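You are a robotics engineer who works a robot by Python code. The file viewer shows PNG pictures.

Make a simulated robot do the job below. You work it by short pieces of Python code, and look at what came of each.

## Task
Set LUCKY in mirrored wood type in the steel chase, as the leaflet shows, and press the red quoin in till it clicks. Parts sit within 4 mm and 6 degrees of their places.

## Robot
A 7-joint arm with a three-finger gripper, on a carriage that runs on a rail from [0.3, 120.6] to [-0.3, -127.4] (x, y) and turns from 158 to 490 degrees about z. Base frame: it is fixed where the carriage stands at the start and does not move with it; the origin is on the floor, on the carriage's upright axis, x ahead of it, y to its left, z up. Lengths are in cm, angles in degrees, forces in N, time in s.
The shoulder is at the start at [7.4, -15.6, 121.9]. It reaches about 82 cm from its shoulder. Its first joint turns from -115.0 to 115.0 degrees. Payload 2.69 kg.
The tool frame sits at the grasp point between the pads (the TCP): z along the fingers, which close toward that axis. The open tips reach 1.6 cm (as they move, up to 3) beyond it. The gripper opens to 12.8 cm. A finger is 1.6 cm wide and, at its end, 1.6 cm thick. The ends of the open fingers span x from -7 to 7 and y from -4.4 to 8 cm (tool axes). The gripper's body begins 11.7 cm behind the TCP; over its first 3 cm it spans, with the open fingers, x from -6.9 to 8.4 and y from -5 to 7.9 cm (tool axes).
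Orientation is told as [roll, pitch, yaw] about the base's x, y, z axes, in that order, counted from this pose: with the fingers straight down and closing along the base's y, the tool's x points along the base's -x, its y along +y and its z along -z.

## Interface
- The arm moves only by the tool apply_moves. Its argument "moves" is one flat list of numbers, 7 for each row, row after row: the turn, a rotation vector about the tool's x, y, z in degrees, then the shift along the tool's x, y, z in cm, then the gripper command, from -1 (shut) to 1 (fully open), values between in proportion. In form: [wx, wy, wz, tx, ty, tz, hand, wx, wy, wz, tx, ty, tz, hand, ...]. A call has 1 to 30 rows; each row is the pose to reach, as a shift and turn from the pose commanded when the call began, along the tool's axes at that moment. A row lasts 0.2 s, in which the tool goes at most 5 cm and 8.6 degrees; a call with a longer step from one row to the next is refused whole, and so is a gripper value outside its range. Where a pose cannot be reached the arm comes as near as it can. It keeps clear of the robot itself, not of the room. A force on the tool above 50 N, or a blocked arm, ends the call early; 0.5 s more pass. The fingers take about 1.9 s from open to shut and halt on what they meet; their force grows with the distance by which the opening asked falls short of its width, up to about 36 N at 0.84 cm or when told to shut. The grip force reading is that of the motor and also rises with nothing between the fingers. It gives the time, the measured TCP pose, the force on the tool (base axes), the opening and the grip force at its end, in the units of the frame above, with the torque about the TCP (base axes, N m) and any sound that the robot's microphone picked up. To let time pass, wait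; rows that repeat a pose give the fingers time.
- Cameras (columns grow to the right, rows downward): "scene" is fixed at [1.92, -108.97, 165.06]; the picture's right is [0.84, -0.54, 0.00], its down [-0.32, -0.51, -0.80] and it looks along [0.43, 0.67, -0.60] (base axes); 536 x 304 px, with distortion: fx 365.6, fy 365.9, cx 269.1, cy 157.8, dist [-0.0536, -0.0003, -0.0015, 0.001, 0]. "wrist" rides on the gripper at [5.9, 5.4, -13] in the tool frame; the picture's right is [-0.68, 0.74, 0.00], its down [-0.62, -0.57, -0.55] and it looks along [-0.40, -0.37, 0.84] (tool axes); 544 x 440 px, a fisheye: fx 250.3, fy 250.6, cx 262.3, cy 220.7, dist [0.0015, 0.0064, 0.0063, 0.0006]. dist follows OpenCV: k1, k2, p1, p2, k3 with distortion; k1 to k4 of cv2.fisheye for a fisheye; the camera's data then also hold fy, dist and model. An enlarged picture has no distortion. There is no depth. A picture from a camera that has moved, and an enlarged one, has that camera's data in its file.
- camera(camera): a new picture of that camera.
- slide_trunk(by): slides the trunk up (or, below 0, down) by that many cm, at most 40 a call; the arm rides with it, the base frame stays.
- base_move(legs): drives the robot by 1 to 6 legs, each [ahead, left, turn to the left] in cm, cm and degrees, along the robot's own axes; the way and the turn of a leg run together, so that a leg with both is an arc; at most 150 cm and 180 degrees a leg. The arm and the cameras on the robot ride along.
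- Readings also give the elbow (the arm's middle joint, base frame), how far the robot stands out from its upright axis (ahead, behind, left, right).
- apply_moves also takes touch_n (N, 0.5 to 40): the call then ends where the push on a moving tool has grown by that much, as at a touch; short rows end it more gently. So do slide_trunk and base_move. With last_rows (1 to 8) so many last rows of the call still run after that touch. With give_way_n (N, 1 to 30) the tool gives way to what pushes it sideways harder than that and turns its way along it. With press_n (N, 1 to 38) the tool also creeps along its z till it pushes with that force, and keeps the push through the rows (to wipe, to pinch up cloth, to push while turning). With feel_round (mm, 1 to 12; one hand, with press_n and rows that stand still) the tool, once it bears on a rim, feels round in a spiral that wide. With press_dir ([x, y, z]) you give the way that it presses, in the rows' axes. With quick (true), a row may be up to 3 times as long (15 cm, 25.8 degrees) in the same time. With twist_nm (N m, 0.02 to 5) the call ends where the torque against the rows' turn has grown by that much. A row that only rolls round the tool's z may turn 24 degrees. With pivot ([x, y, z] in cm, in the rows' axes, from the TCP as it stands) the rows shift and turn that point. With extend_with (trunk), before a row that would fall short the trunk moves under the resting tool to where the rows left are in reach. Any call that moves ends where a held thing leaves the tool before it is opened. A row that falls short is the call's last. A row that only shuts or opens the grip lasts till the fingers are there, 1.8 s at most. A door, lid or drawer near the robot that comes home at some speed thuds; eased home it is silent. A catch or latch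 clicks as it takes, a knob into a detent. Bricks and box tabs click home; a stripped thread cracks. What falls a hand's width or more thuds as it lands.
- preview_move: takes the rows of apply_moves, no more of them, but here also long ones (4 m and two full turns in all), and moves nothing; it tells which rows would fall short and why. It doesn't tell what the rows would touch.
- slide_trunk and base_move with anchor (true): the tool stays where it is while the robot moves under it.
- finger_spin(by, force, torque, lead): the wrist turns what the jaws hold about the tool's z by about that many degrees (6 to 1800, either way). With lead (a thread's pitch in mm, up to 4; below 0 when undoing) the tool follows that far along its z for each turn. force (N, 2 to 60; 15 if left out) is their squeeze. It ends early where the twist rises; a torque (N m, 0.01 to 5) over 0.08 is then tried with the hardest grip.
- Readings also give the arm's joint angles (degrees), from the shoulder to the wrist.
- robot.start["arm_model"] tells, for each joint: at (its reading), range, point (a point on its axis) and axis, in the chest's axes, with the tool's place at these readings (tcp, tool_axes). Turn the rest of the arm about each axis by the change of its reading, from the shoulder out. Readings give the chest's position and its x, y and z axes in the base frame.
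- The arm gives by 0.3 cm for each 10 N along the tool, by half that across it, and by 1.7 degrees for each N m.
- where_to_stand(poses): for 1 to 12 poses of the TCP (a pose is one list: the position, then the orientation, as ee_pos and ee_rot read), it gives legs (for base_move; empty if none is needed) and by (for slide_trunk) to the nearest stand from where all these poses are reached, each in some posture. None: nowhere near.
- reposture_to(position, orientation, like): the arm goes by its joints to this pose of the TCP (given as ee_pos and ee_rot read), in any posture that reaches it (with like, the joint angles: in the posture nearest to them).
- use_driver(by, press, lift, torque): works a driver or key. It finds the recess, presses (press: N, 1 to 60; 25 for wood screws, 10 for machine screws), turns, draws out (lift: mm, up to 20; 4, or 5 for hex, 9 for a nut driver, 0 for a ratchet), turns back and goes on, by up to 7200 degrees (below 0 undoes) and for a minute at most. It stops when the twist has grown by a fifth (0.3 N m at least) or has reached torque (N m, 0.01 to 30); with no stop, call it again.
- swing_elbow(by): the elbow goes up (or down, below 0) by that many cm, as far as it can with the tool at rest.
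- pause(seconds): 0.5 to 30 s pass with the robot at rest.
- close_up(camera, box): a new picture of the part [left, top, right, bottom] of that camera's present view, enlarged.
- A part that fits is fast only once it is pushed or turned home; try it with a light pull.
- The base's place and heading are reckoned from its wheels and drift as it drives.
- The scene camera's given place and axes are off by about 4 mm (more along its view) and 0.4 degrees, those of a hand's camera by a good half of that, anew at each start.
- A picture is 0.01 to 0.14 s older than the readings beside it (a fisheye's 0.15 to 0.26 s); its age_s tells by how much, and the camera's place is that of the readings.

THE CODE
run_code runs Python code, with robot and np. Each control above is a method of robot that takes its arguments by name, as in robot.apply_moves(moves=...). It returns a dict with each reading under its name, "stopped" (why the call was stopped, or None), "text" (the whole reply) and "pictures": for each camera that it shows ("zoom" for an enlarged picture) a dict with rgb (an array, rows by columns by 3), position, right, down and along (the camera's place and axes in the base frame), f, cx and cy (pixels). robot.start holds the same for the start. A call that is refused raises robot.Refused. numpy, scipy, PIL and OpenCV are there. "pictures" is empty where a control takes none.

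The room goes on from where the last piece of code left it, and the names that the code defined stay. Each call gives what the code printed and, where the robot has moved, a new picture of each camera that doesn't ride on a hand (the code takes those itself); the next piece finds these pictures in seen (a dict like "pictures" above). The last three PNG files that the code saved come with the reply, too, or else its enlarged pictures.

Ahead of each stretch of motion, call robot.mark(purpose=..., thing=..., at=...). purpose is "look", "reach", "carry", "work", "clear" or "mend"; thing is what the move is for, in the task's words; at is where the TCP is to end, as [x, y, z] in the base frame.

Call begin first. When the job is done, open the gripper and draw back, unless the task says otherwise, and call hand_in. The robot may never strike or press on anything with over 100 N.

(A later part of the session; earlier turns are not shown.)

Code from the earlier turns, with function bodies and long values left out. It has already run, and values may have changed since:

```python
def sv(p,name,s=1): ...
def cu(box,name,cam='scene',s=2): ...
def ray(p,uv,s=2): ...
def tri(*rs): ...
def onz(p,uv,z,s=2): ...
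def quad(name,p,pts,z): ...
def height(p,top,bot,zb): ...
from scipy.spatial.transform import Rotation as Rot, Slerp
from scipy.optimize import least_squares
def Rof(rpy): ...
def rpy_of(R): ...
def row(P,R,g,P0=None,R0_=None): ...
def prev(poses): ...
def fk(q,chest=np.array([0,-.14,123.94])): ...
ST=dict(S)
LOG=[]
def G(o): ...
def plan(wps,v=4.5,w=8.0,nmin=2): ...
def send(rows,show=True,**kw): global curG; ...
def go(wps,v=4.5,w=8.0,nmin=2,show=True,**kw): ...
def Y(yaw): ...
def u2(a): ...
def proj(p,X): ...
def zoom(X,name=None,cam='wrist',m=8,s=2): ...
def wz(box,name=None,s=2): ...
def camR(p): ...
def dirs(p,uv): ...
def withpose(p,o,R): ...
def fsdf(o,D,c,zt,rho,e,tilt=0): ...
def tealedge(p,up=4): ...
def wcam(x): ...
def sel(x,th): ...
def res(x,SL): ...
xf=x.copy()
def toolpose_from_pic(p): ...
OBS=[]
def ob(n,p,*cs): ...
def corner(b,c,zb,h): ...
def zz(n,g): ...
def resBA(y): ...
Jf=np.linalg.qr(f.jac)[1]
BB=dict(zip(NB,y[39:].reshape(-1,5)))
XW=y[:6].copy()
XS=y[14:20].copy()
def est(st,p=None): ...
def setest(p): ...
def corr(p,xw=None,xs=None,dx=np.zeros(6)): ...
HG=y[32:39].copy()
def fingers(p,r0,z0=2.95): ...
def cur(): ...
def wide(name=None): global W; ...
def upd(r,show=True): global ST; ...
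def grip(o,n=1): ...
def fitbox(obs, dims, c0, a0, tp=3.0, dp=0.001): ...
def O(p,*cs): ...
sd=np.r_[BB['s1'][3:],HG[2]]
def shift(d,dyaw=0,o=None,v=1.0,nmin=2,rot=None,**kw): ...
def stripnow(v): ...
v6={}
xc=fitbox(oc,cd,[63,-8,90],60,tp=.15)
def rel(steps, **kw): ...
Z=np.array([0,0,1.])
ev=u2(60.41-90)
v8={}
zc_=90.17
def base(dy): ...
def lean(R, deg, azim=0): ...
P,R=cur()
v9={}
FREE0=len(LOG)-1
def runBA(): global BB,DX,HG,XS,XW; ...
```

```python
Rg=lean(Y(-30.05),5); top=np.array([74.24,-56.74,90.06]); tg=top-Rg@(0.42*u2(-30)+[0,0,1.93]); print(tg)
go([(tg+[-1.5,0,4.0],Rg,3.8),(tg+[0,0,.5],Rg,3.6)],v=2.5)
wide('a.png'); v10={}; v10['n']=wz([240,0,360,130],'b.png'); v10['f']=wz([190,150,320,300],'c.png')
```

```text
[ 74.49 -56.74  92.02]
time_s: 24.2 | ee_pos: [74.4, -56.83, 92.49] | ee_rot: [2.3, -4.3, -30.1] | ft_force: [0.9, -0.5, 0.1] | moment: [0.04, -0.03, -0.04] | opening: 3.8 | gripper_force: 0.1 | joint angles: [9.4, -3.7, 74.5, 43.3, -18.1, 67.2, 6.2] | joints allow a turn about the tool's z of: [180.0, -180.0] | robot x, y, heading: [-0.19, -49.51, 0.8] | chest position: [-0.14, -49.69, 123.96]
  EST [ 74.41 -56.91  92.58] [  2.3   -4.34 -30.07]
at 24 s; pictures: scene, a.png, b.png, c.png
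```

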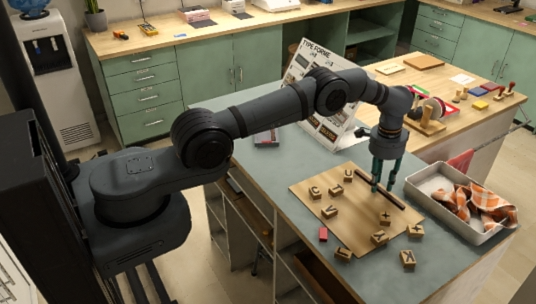

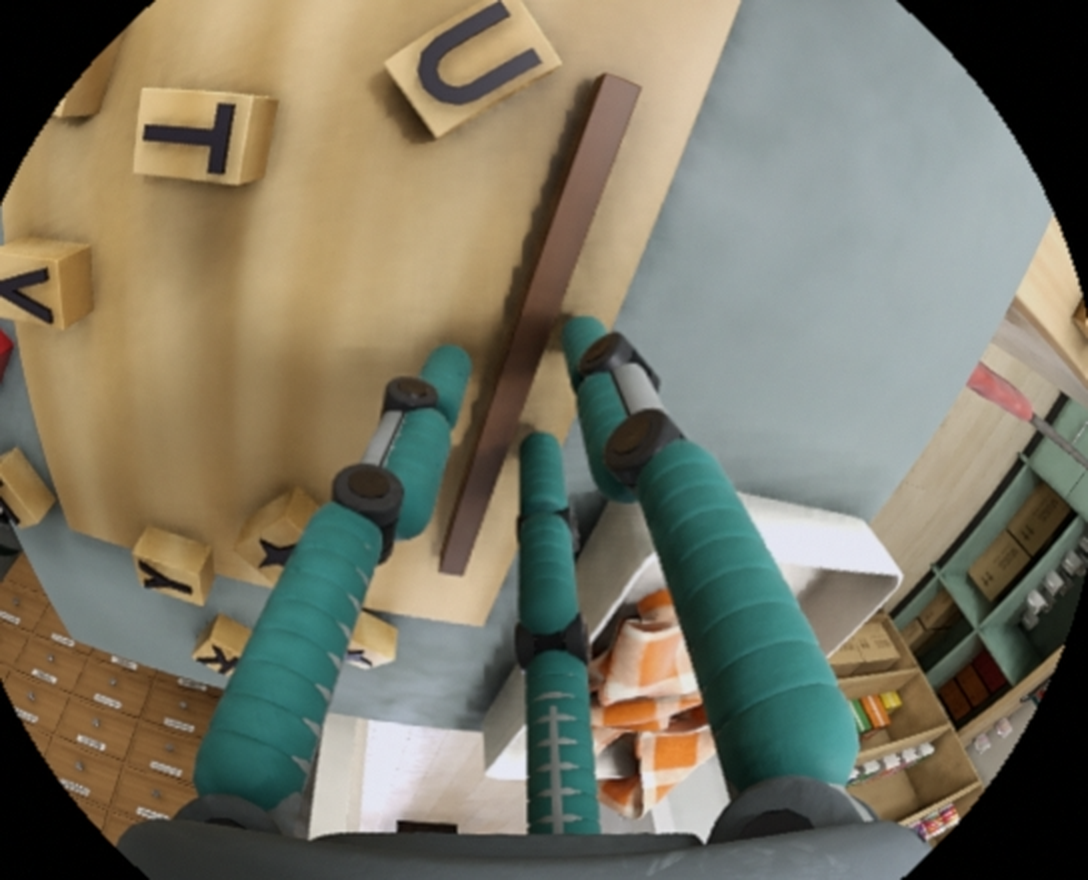

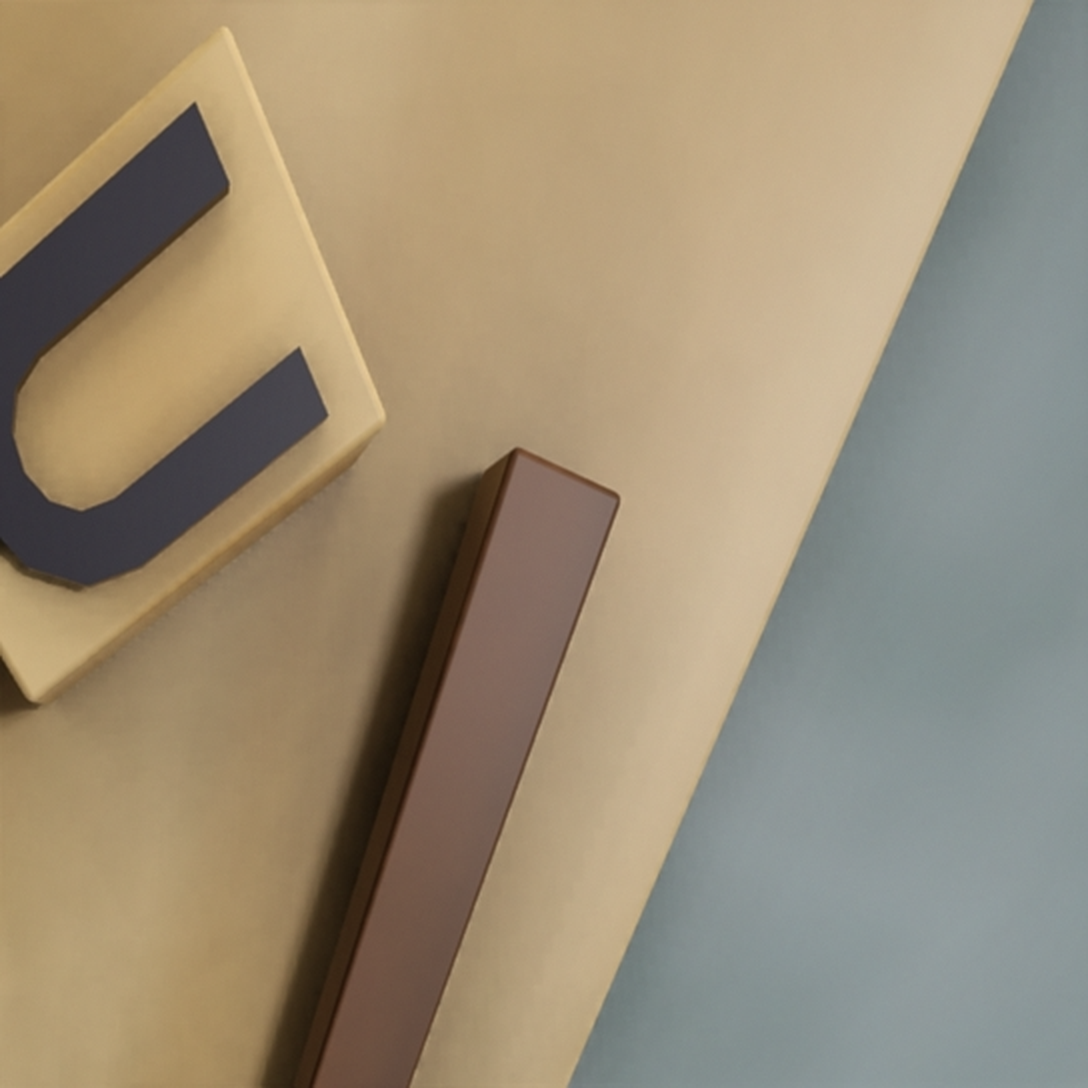

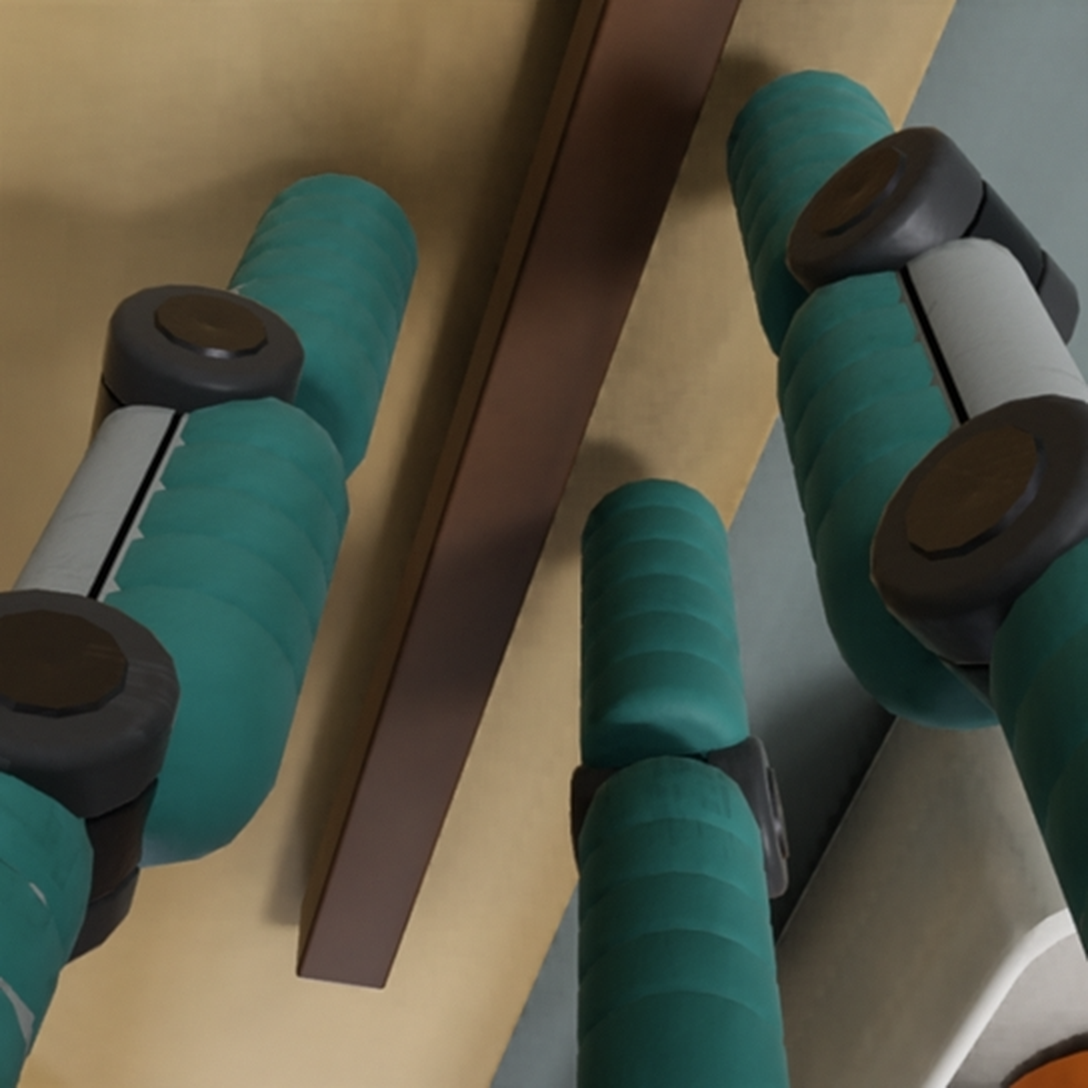

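```python
x2=fitbox(O(v10['n'],(1,1,1,516,446),(1,-1,1,622,496))+O(v10['f'],(-1,1,1,297,977),(-1,-1,1,385,989)),sd,[74,-56,90],90,tp=.15); print(x2)
P,R=cur(); tg=x2[:3]-R@(0.42*u2(-30)+[0,0,1.93]); d=tg-P; print(d)
assert np.linalg.norm(d)<1
rel([(d*.6,3.3),(d,3.0),(d,1.4)])
wide('a.png'); v11={}; v11['n']=wz([260,0,360,100],'b.png'); v11['f']=wz([190,220,280,310],'c.png')
```

```text
rms px 0.19
[ 74.28 -56.65  89.97  89.9    0.     0.    20.6    1.14   1.25]
[ 0.13  0.27 -0.65]
time_s: 25.6 | ee_pos: [74.55, -56.34, 91.89] | ee_rot: [2.3, -4.3, -30.1] | ft_force: [-0.4, -0.4, -0.7] | moment: [-0.01, 0.02, 0.02] | opening: 2.04 | gripper_force: 23.7 | joint angles: [9.0, -3.6, 75.9, 41.8, -18.2, 67.4, 6.5] | joints allow a turn about the tool's z of: [180.0, -180.0] | robot x, y, heading: [-0.19, -49.51, 0.7] | chest position: [-0.14, -49.69, 123.96]
  EST [ 74.53 -56.44  91.93] [  2.26  -4.33 -30.09]
at 26 s; pictures: scene, a.png, b.png, c.png
```

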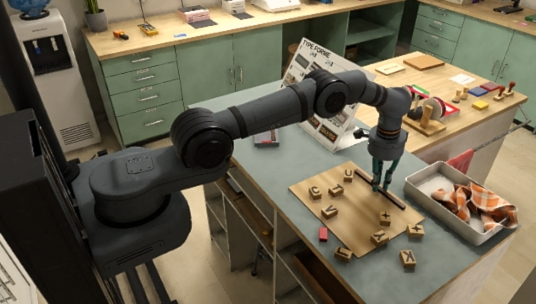

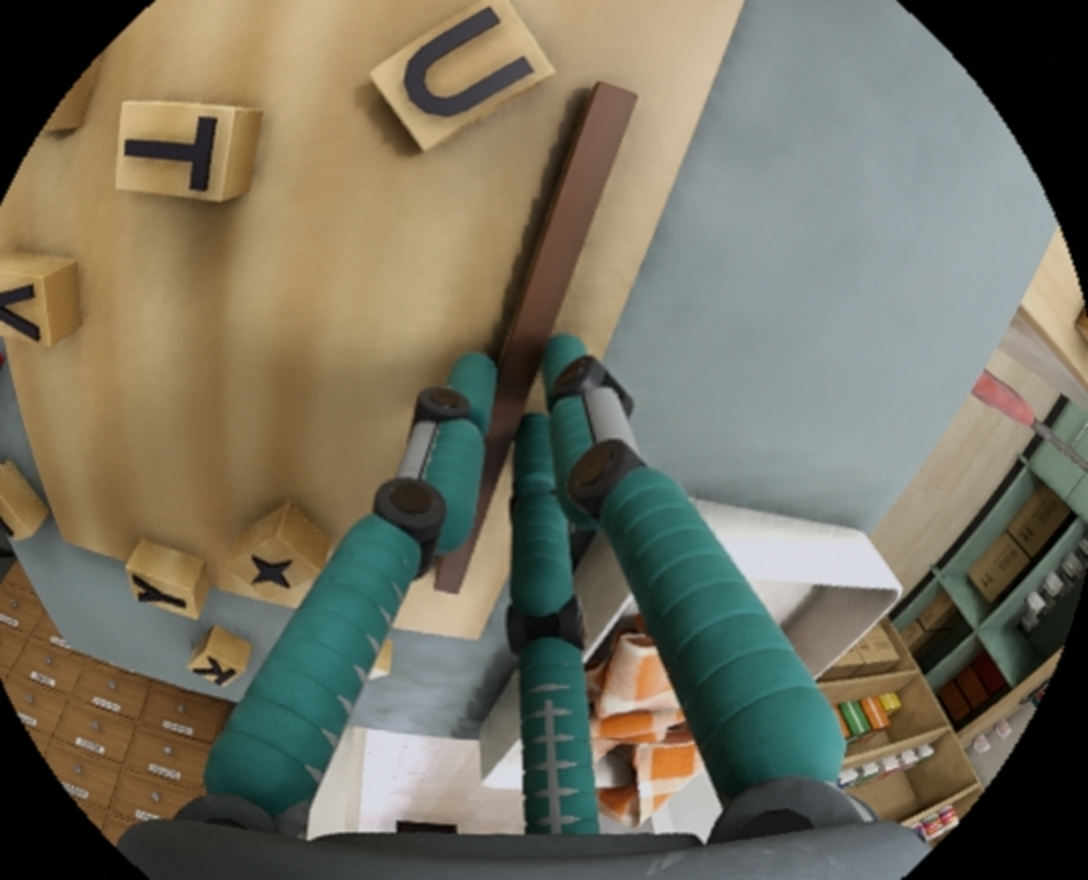

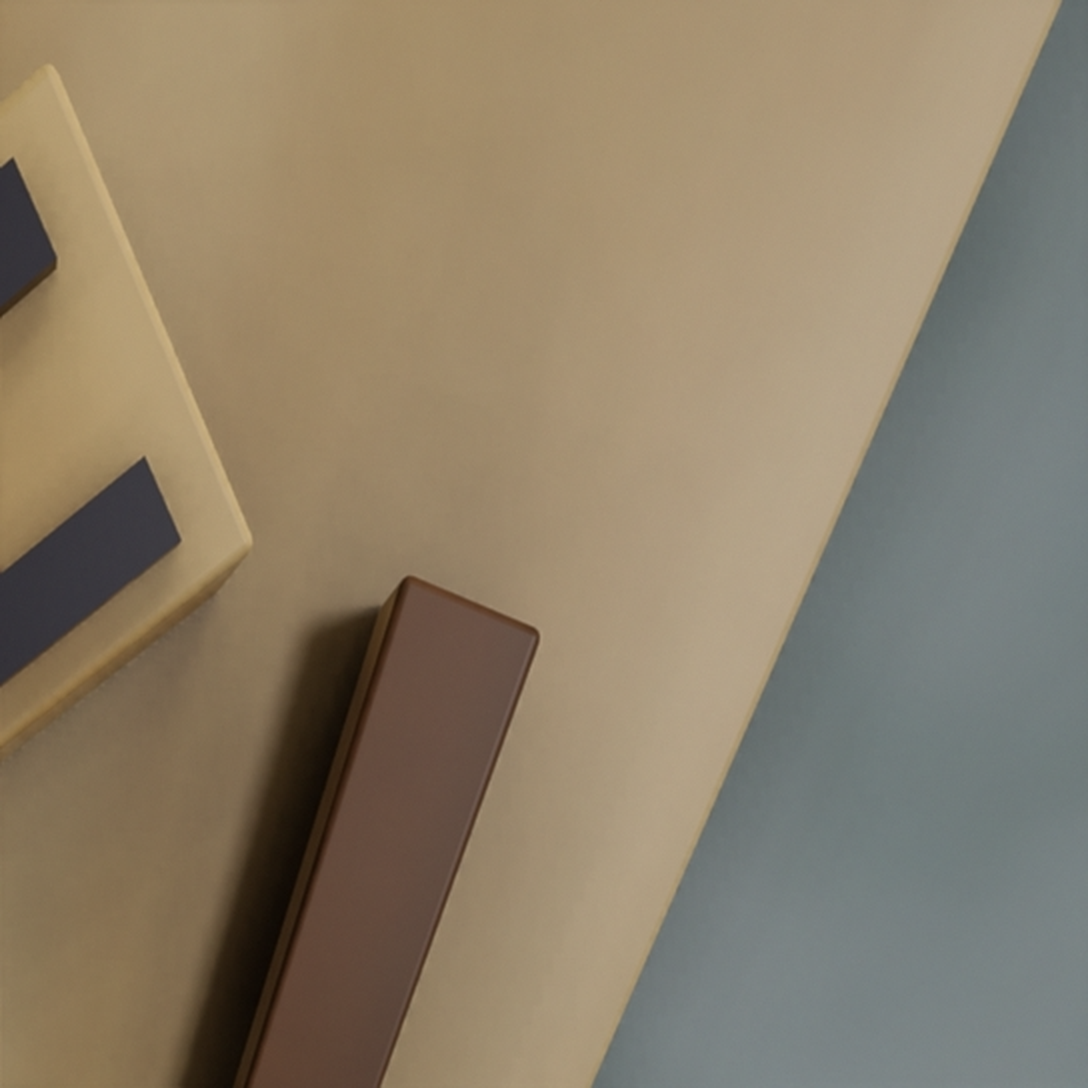

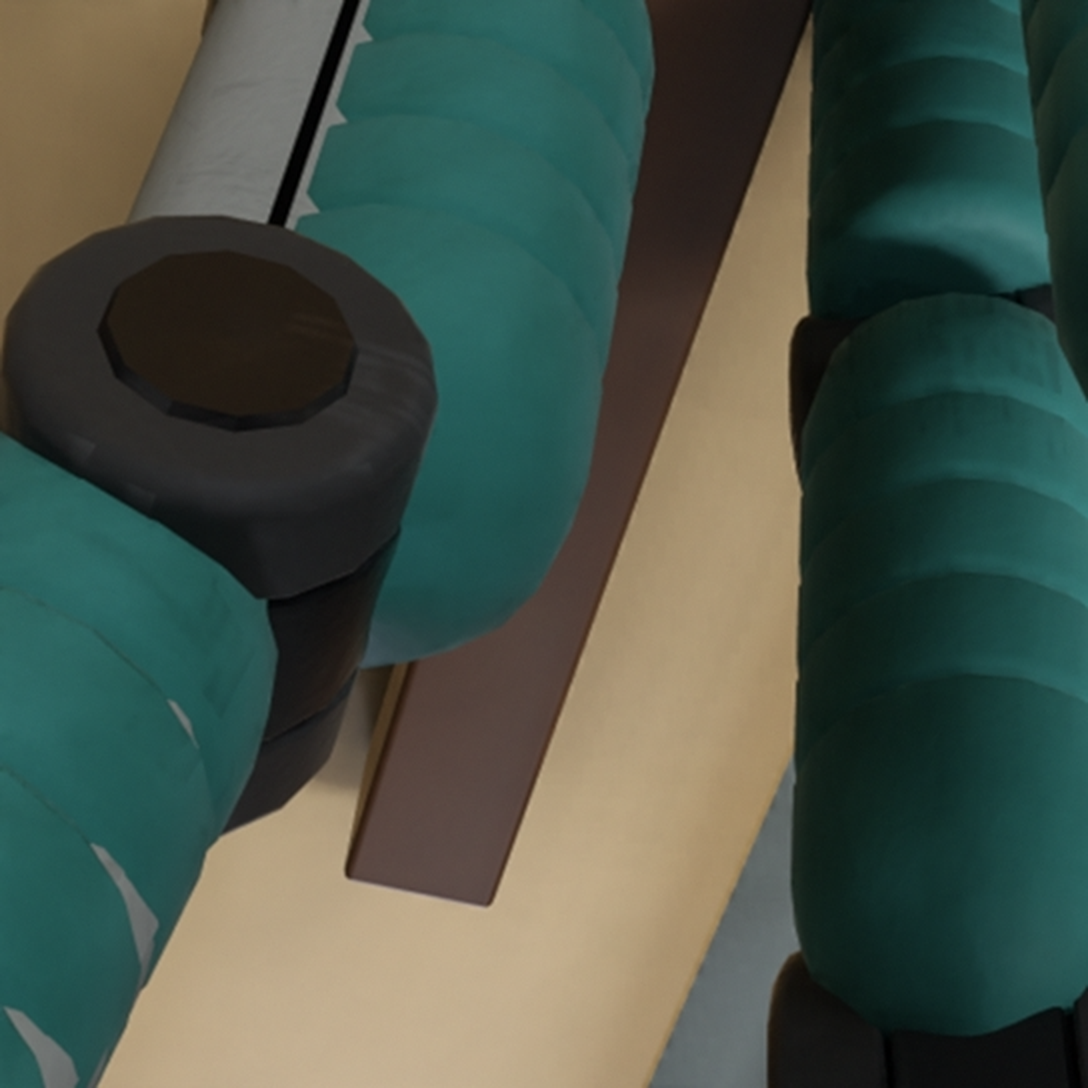

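```python
CH=np.array([63.09,-8.1,0]); ea=u2(60.41)
P,R=cur()
robot.mark(purpose='carry',thing='second furniture strip',at=[63.0,-8.0,92.4])
go([(P+[0,0,3.2],R),([63.2,-57.3,97.0],Y(-59.6))],v=3.5)
base(49.4)
```

```text
time_s: 27.3 | ee_pos: [63.01, -57.17, 96.82] | ee_rot: [0.4, 0.1, -59.6] | ft_force: [-0.3, -0.4, -0.2] | moment: [-0.01, 0.02, 0.01] | opening: 2.04 | gripper_force: 23.2 | joint angles: [7.7, 0.7, 48.8, 90.6, -11.8, 46.8, 39.2] | joints allow a turn about the tool's z of: [140.0, -220.0] | robot x, y, heading: [-0.19, -49.51, 0.8] | chest position: [-0.13, -49.68, 123.96]
  EST [ 62.98 -57.29  96.81] [  0.42   0.02 -59.59]
time_s: 30.3 | ee_pos: [63.03, -8.99, 96.64] | ee_rot: [0.4, 0.1, -60.1] | ft_force: [0.4, -0.5, -0.7] | moment: [0.04, 0.03, 0.0] | opening: 2.04 | gripper_force: 23.3 | joint angles: [7.7, 0.7, 48.9, 90.6, -11.8, 46.8, 39.0] | robot x, y, heading: [0.11, -0.99, -0.1] | chest position: [-0.07, -0.57, 123.86]
  EST [62.97 -8.97 96.67] [  0.38   0.07 -60.1 ]
at 30 s; pictures: scene
```

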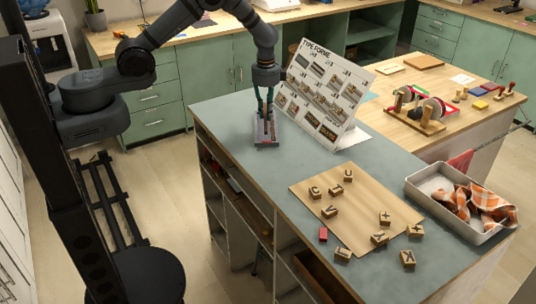

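```python
wide('a.png'); v12={}; v12['n']=wz([240,0,390,130],'b.png'); v12['f']=wz([190,210,290,310],'c.png')
```

```text
at 30 s; pictures: a.png, b.png, c.png
```

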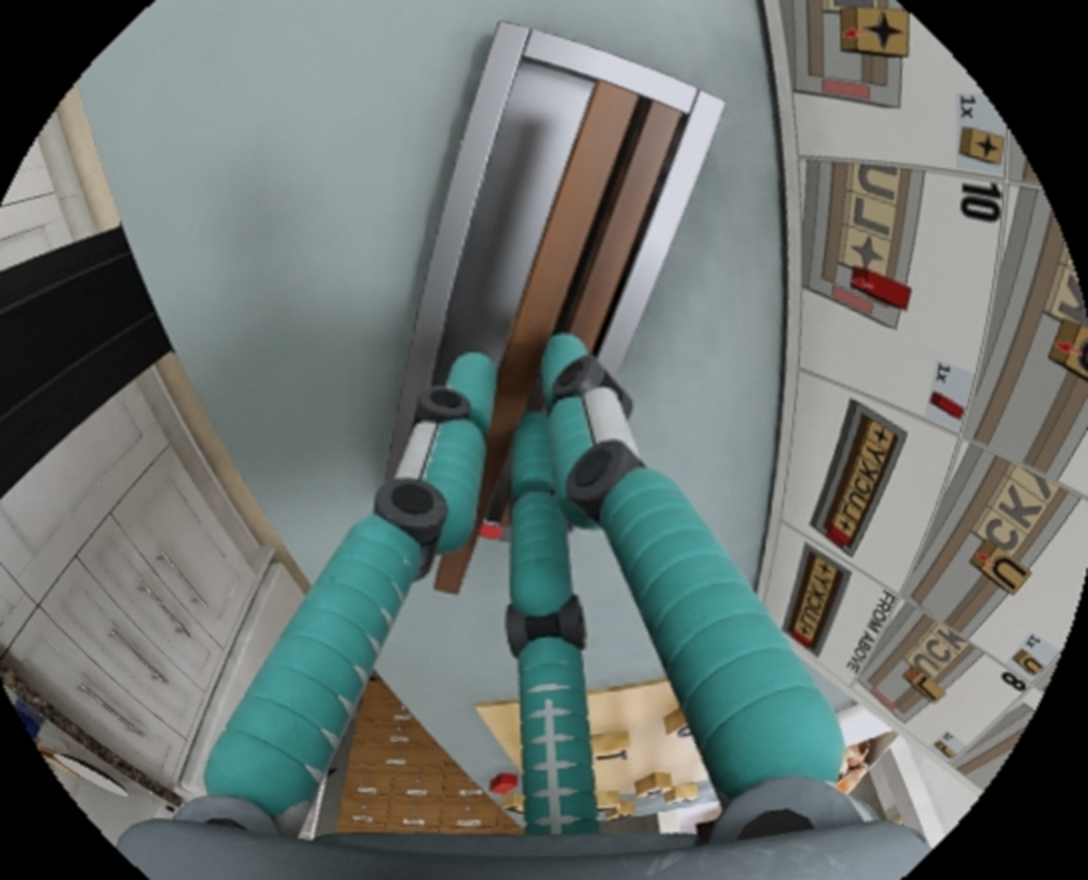

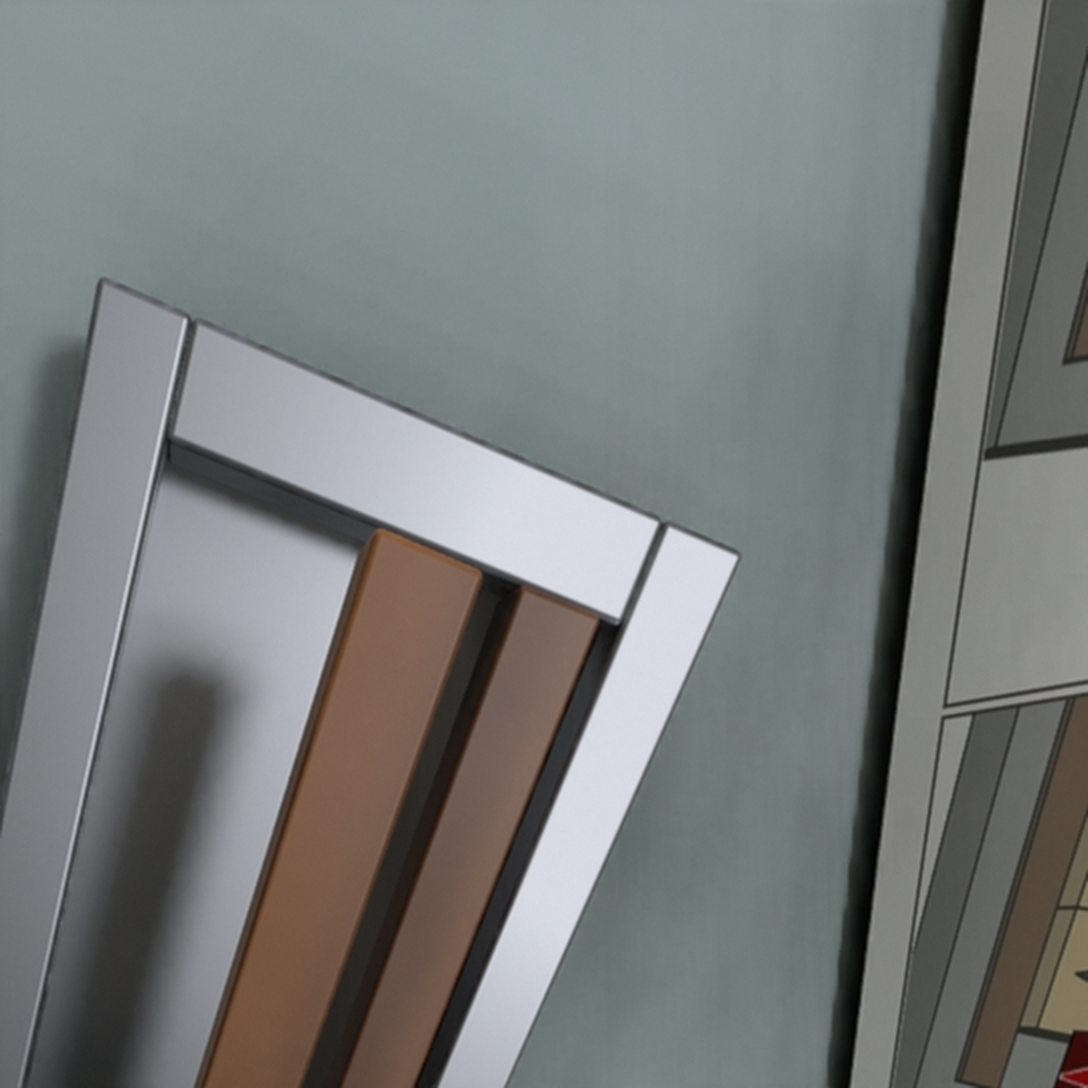

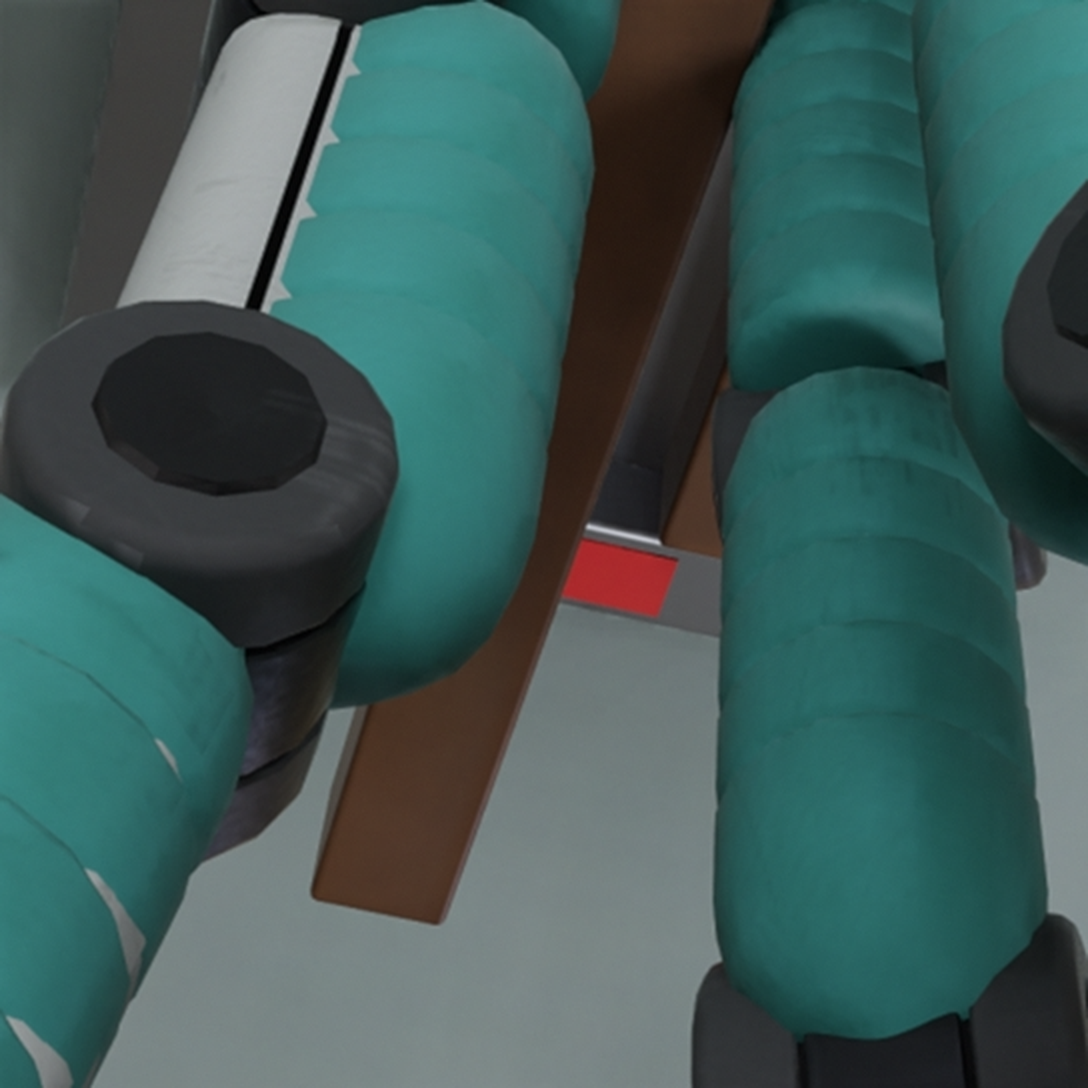

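```python
def fitpts(obs,x0,zp=.08,tp=.12):
    # obs: (pic,(X,Y,Z,u,v)) in the object's frame; x=[x,y,z,yaw,tiltx,tilty]
    cc={id(p):corr(p) for p,_ in obs}
    def rf(x):
        R=RM(x); return np.r_[np.concatenate([(proj(cc[id(p)],x[:3]+R@np.array(c[:3]))[0]-((np.array(c[3:])+.5)/2-.5)) for p,c in obs])/.7,x[4:6]/tp,(x[2]-x0[2])/zp]
    f=least_squares(rf,np.r_[x0[:4],0,0],loss='soft_l1'); print('  res px',(f.fun[:2*len(obs)]*.7).round(1)); return f.x
def RM(x): return Rot.from_euler('z',x[3],degrees=True).as_matrix()@Rot.from_rotvec(np.radians([x[4],x[5],0])).as_matrix()
def inframe(p,uv,x,h):
    o,d=ray(corr(p),uv); R=RM(x); o=R.T@(o-x[:3]); d=R.T@d; return o+d*(h-o[2])/d[2]
for uv in ((200,322),(291,303),(531,683),(449,699)): print(inframe(v6['sL'],uv,xc,0.0))
for uv in ((4,48),(97,184),(505,798),(563,887)): print(inframe(v6['sL'],uv,xc,0.0))
for uv in ((840,76),(717,771),(702,867)): print(inframe(v6['sR'],uv,xc,0.0))
xc12=fitpts(O(v12['n'],(11.54,4.39,0,102,276),(11.54,-4.39,0,742,552),(11.54,3.22,0,193,315),(11.54,-3.22,0,665,519),(10.38,3.22,0,169,439),(10.38,-3.22,0,619,627)),[63,-8,90.1,60.4]); print(xc12)
print('red',inframe(v12['f'],(679,558),xc12,0),inframe(v12['f'],(660,618),xc12,0))
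```

```text
[-11.42   1.95   0.  ]
[-10.6    1.95   0.  ]
[-10.6   -2.04   0.  ]
[-11.42  -2.04   0.  ]
[-11.53   4.37   0.  ]
[-11.51   3.22  -0.  ]
[-11.51  -3.24   0.  ]
[-11.52  -4.41  -0.  ]
[11.52  3.24  0.  ]
[11.52 -3.22  0.  ]
[11.54 -4.38  0.  ]
  res px [ 0.1 -0.3 -0.1  0.3  1.   0.3 -0.7 -0.2 -0.6  0.2  0.4 -0.4]
[63.16 -8.29 90.18 60.42 -0.01 -0.03]
red [-10.54  -2.01   0.  ] [-11.39  -2.04   0.  ]
at 30 s; pictures: none, as the robot has not moved
```

```python
xc12=fitpts(O(v12['n'],(11.53,4.39,0,102,276),(11.53,-4.39,0,742,552),(11.53,3.22,0,193,315),(11.53,-3.22,0,665,519),(10.38,3.22,0,169,439),(10.38,-3.22,0,619,627))+O(v12['f'],(-10.58,-2.02,0.02,679,558),(-11.40,-2.02,0.02,660,618)),[63,-8,90.1,60.4]); print(xc12)
for p,uv in ((v12['n'],(522,586)),(v12['n'],(601,622)),(v12['n'],(414,1087)),(v12['n'],(343,1087)),(v12['f'],(662,545))): print(inframe(p,uv,xc12,.29))
x2=fitbox(O(v12['n'],(1,1,1,378,527),(1,-1,1,483,572))+O(v12['f'],(-1,1,1,309,897),(-1,-1,1,443,926)),sd,[63,-8,94.7],60,tp=1); print(x2)
print(RM(xc12).T@(x2[:3]-xc12[:3]))
zz_=wz([280,30,370,120],'a.png')
zs_=cu([225,103,310,152],'b.png')
```

```text
res px [ 0.2 -0.1 -0.2  0.2  1.1  0.5 -0.8 -0.2 -0.5 -0.1  0.5 -0.9  0.5  0.9 -0.6 -0.6]
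[63.17 -8.28 90.16 60.44 -0.   -0.08]
[10.31 -1.69  0.29]
[10.28 -2.88  0.29]
[ 4.05 -2.86  0.29]
[ 3.71 -1.75  0.29]
[-10.2   -1.74   0.29]
  rms px 0.48
[62.51 -8.86 94.78 59.9  -0.54 -0.22 20.6   1.14  1.25]
[-0.82  0.28  4.62]
at 30 s; pictures: a.png, b.png
```

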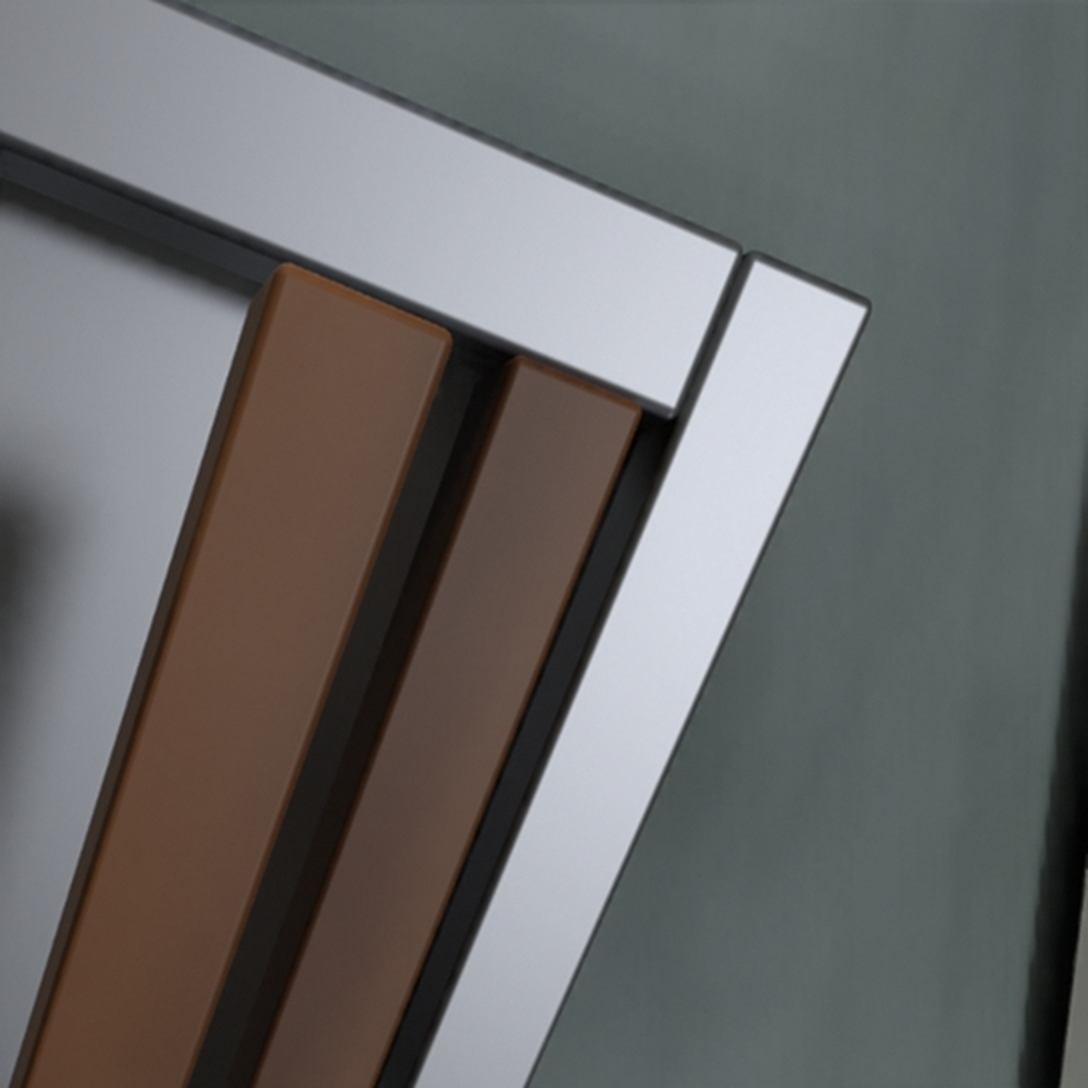

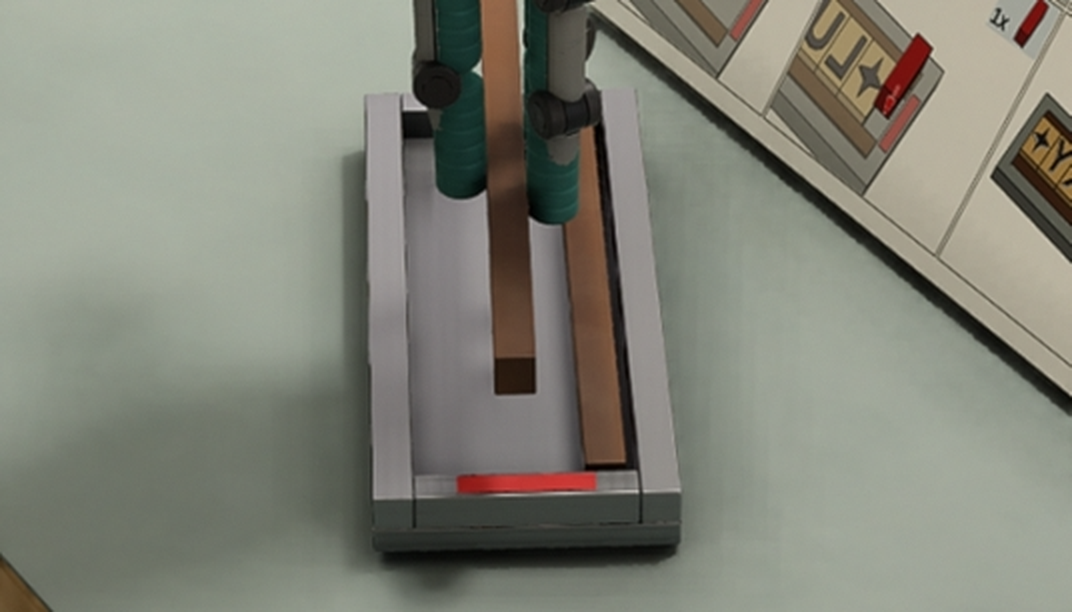

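```python
ew=u2(60.43+90)
shift(0.82*ea+0.47*ew-3.0*Z,dyaw=0.5,v=1.5)
v13={}; v13['n']=wz([235,0,385,130],'b.png'); v13['f']=wz([190,220,290,320],'c.png')
```

```text
time_s: 31.3 | ee_pos: [62.94, -7.72, 93.69] | ee_rot: [0.2, 0.1, -59.8] | ft_force: [-0.2, 0.2, -0.1] | moment: [0.0, -0.01, -0.02] | opening: 2.04 | gripper_force: 23.0 | joint angles: [6.8, 0.7, 53.1, 90.5, -10.5, 42.2, 40.8] | joints allow a turn about the tool's z of: [140.0, -220.0] | robot x, y, heading: [0.11, -0.94, -0.1] | chest position: [-0.08, -0.41, 123.95]
  EST [62.9  -7.87 93.68] [  0.2    0.11 -59.74]
at 31 s; pictures: scene, b.png, c.png
```

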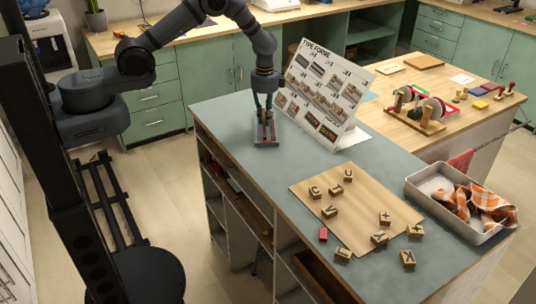

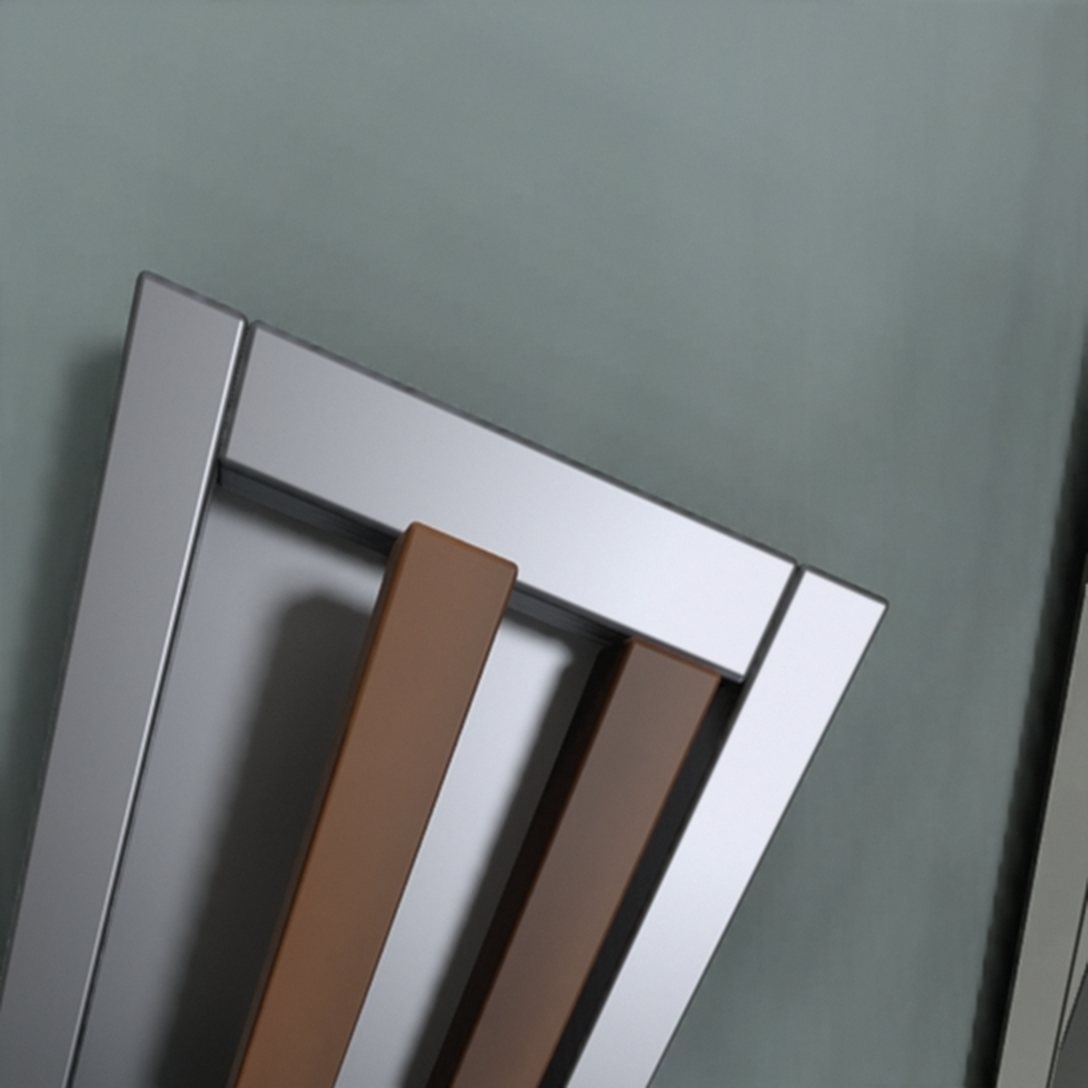

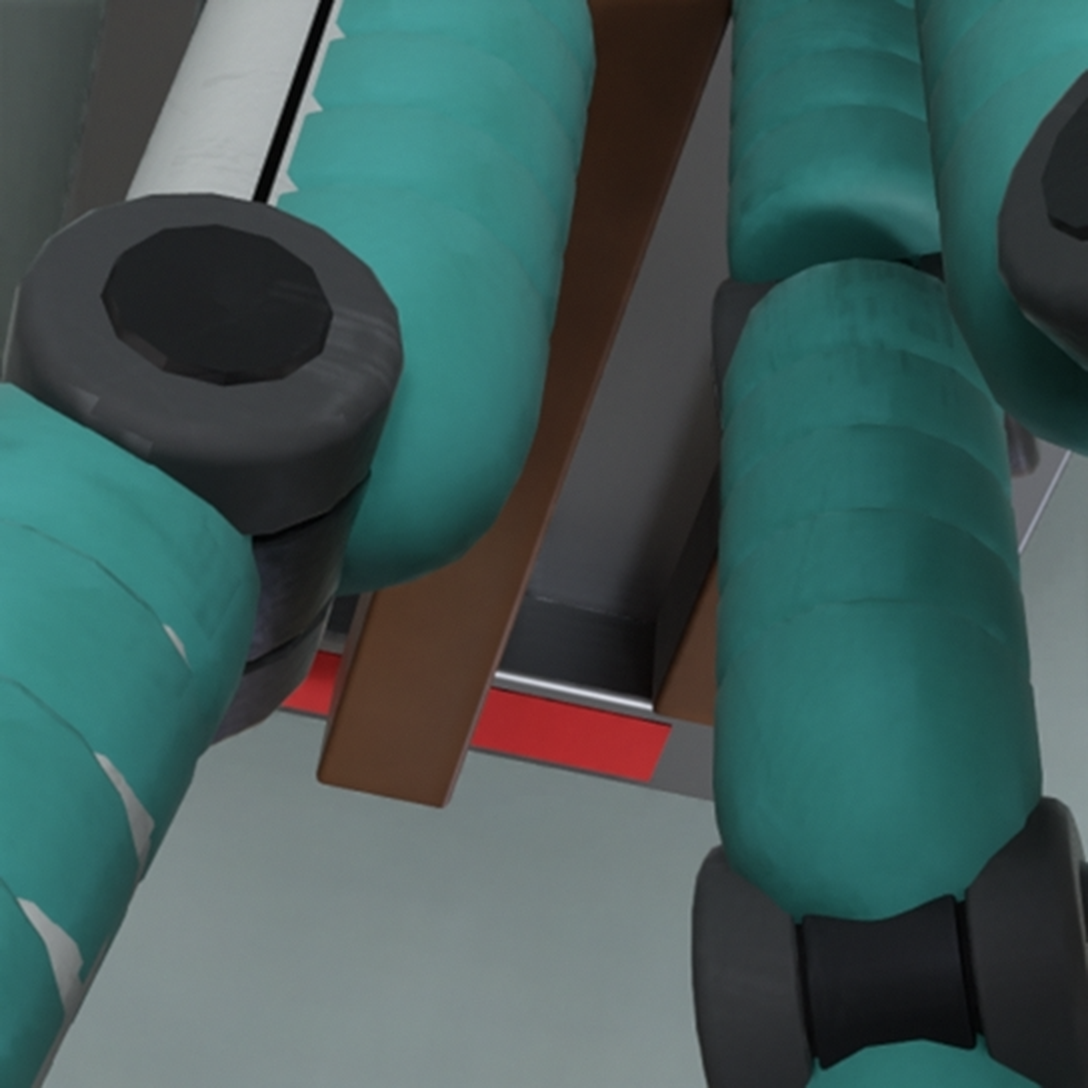

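```python
xc13=fitpts(O(v13['n'],(11.53,4.39,0,140,267),(11.53,-4.39,0,891,601),(11.53,3.22,0,250,316),(11.53,-3.22,0,803,561),(10.38,3.22,0,219,460),(10.38,-3.22,0,743,683))+O(v13['f'],(-10.58,-2.02,0.02,672,724),(-11.40,-2.02,0.02,651,783)),[63,-8,90.1,60.4]); print(xc13)
x2=fitbox(O(v13['n'],(1,1,1,413,519),(1,-1,1,519,566))+O(v13['f'],(-1,1,1,315,781),(-1,-1,1,447,809)),sd,[63,-8,92],60,tp=1); print(x2)
print(RM(xc13).T@(x2[:3]-xc13[:3]))
```

```text
res px [ 0.5 -0.1 -0.2 -0.2  0.8  0.  -1.3 -0.3 -0.8  0.5  0.6 -0.1  0.5  1.1 -0.7 -0.6]
[62.99 -8.03 90.13 60.31  0.   -0.12]
  rms px 0.52
[62.43 -7.77 91.8  60.25 -0.26 -0.1  20.6   1.14  1.25]
[-0.05  0.61  1.67]
at 31 s; pictures: none, as the robot has not moved
```

```python
shift(0.04*ea+0.08*ew-1.2*Z,v=0.25,touch_n=2.5)
v14={}; v14['n']=wz([235,0,385,130],'b.png'); v14['f']=wz([190,220,290,320],'c.png')
```

```text
time_s: 32.7 | ee_pos: [63.0, -7.8, 93.34] | ee_rot: [0.3, 0.1, -59.8] | ft_force: [-0.4, 0.8, 0.6] | moment: [-0.05, 0.04, -0.03] | opening: 2.04 | gripper_force: 22.9 | joint angles: [6.8, 0.7, 53.8, 90.3, -10.3, 41.5, 40.9] | joints allow a turn about the tool's z of: [140.0, -220.0] | robot x, y, heading: [0.11, -0.94, -0.1] | chest position: [-0.1, -0.4, 123.95] | stopped in row 5: the force on the tool changed by as much as was asked; the commanded pose now lies on the row's line, as far along as the tool got
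  EST [63.02 -7.91 93.31] [  0.29   0.07 -59.71]
at 33 s; pictures: scene, b.png, c.png
```

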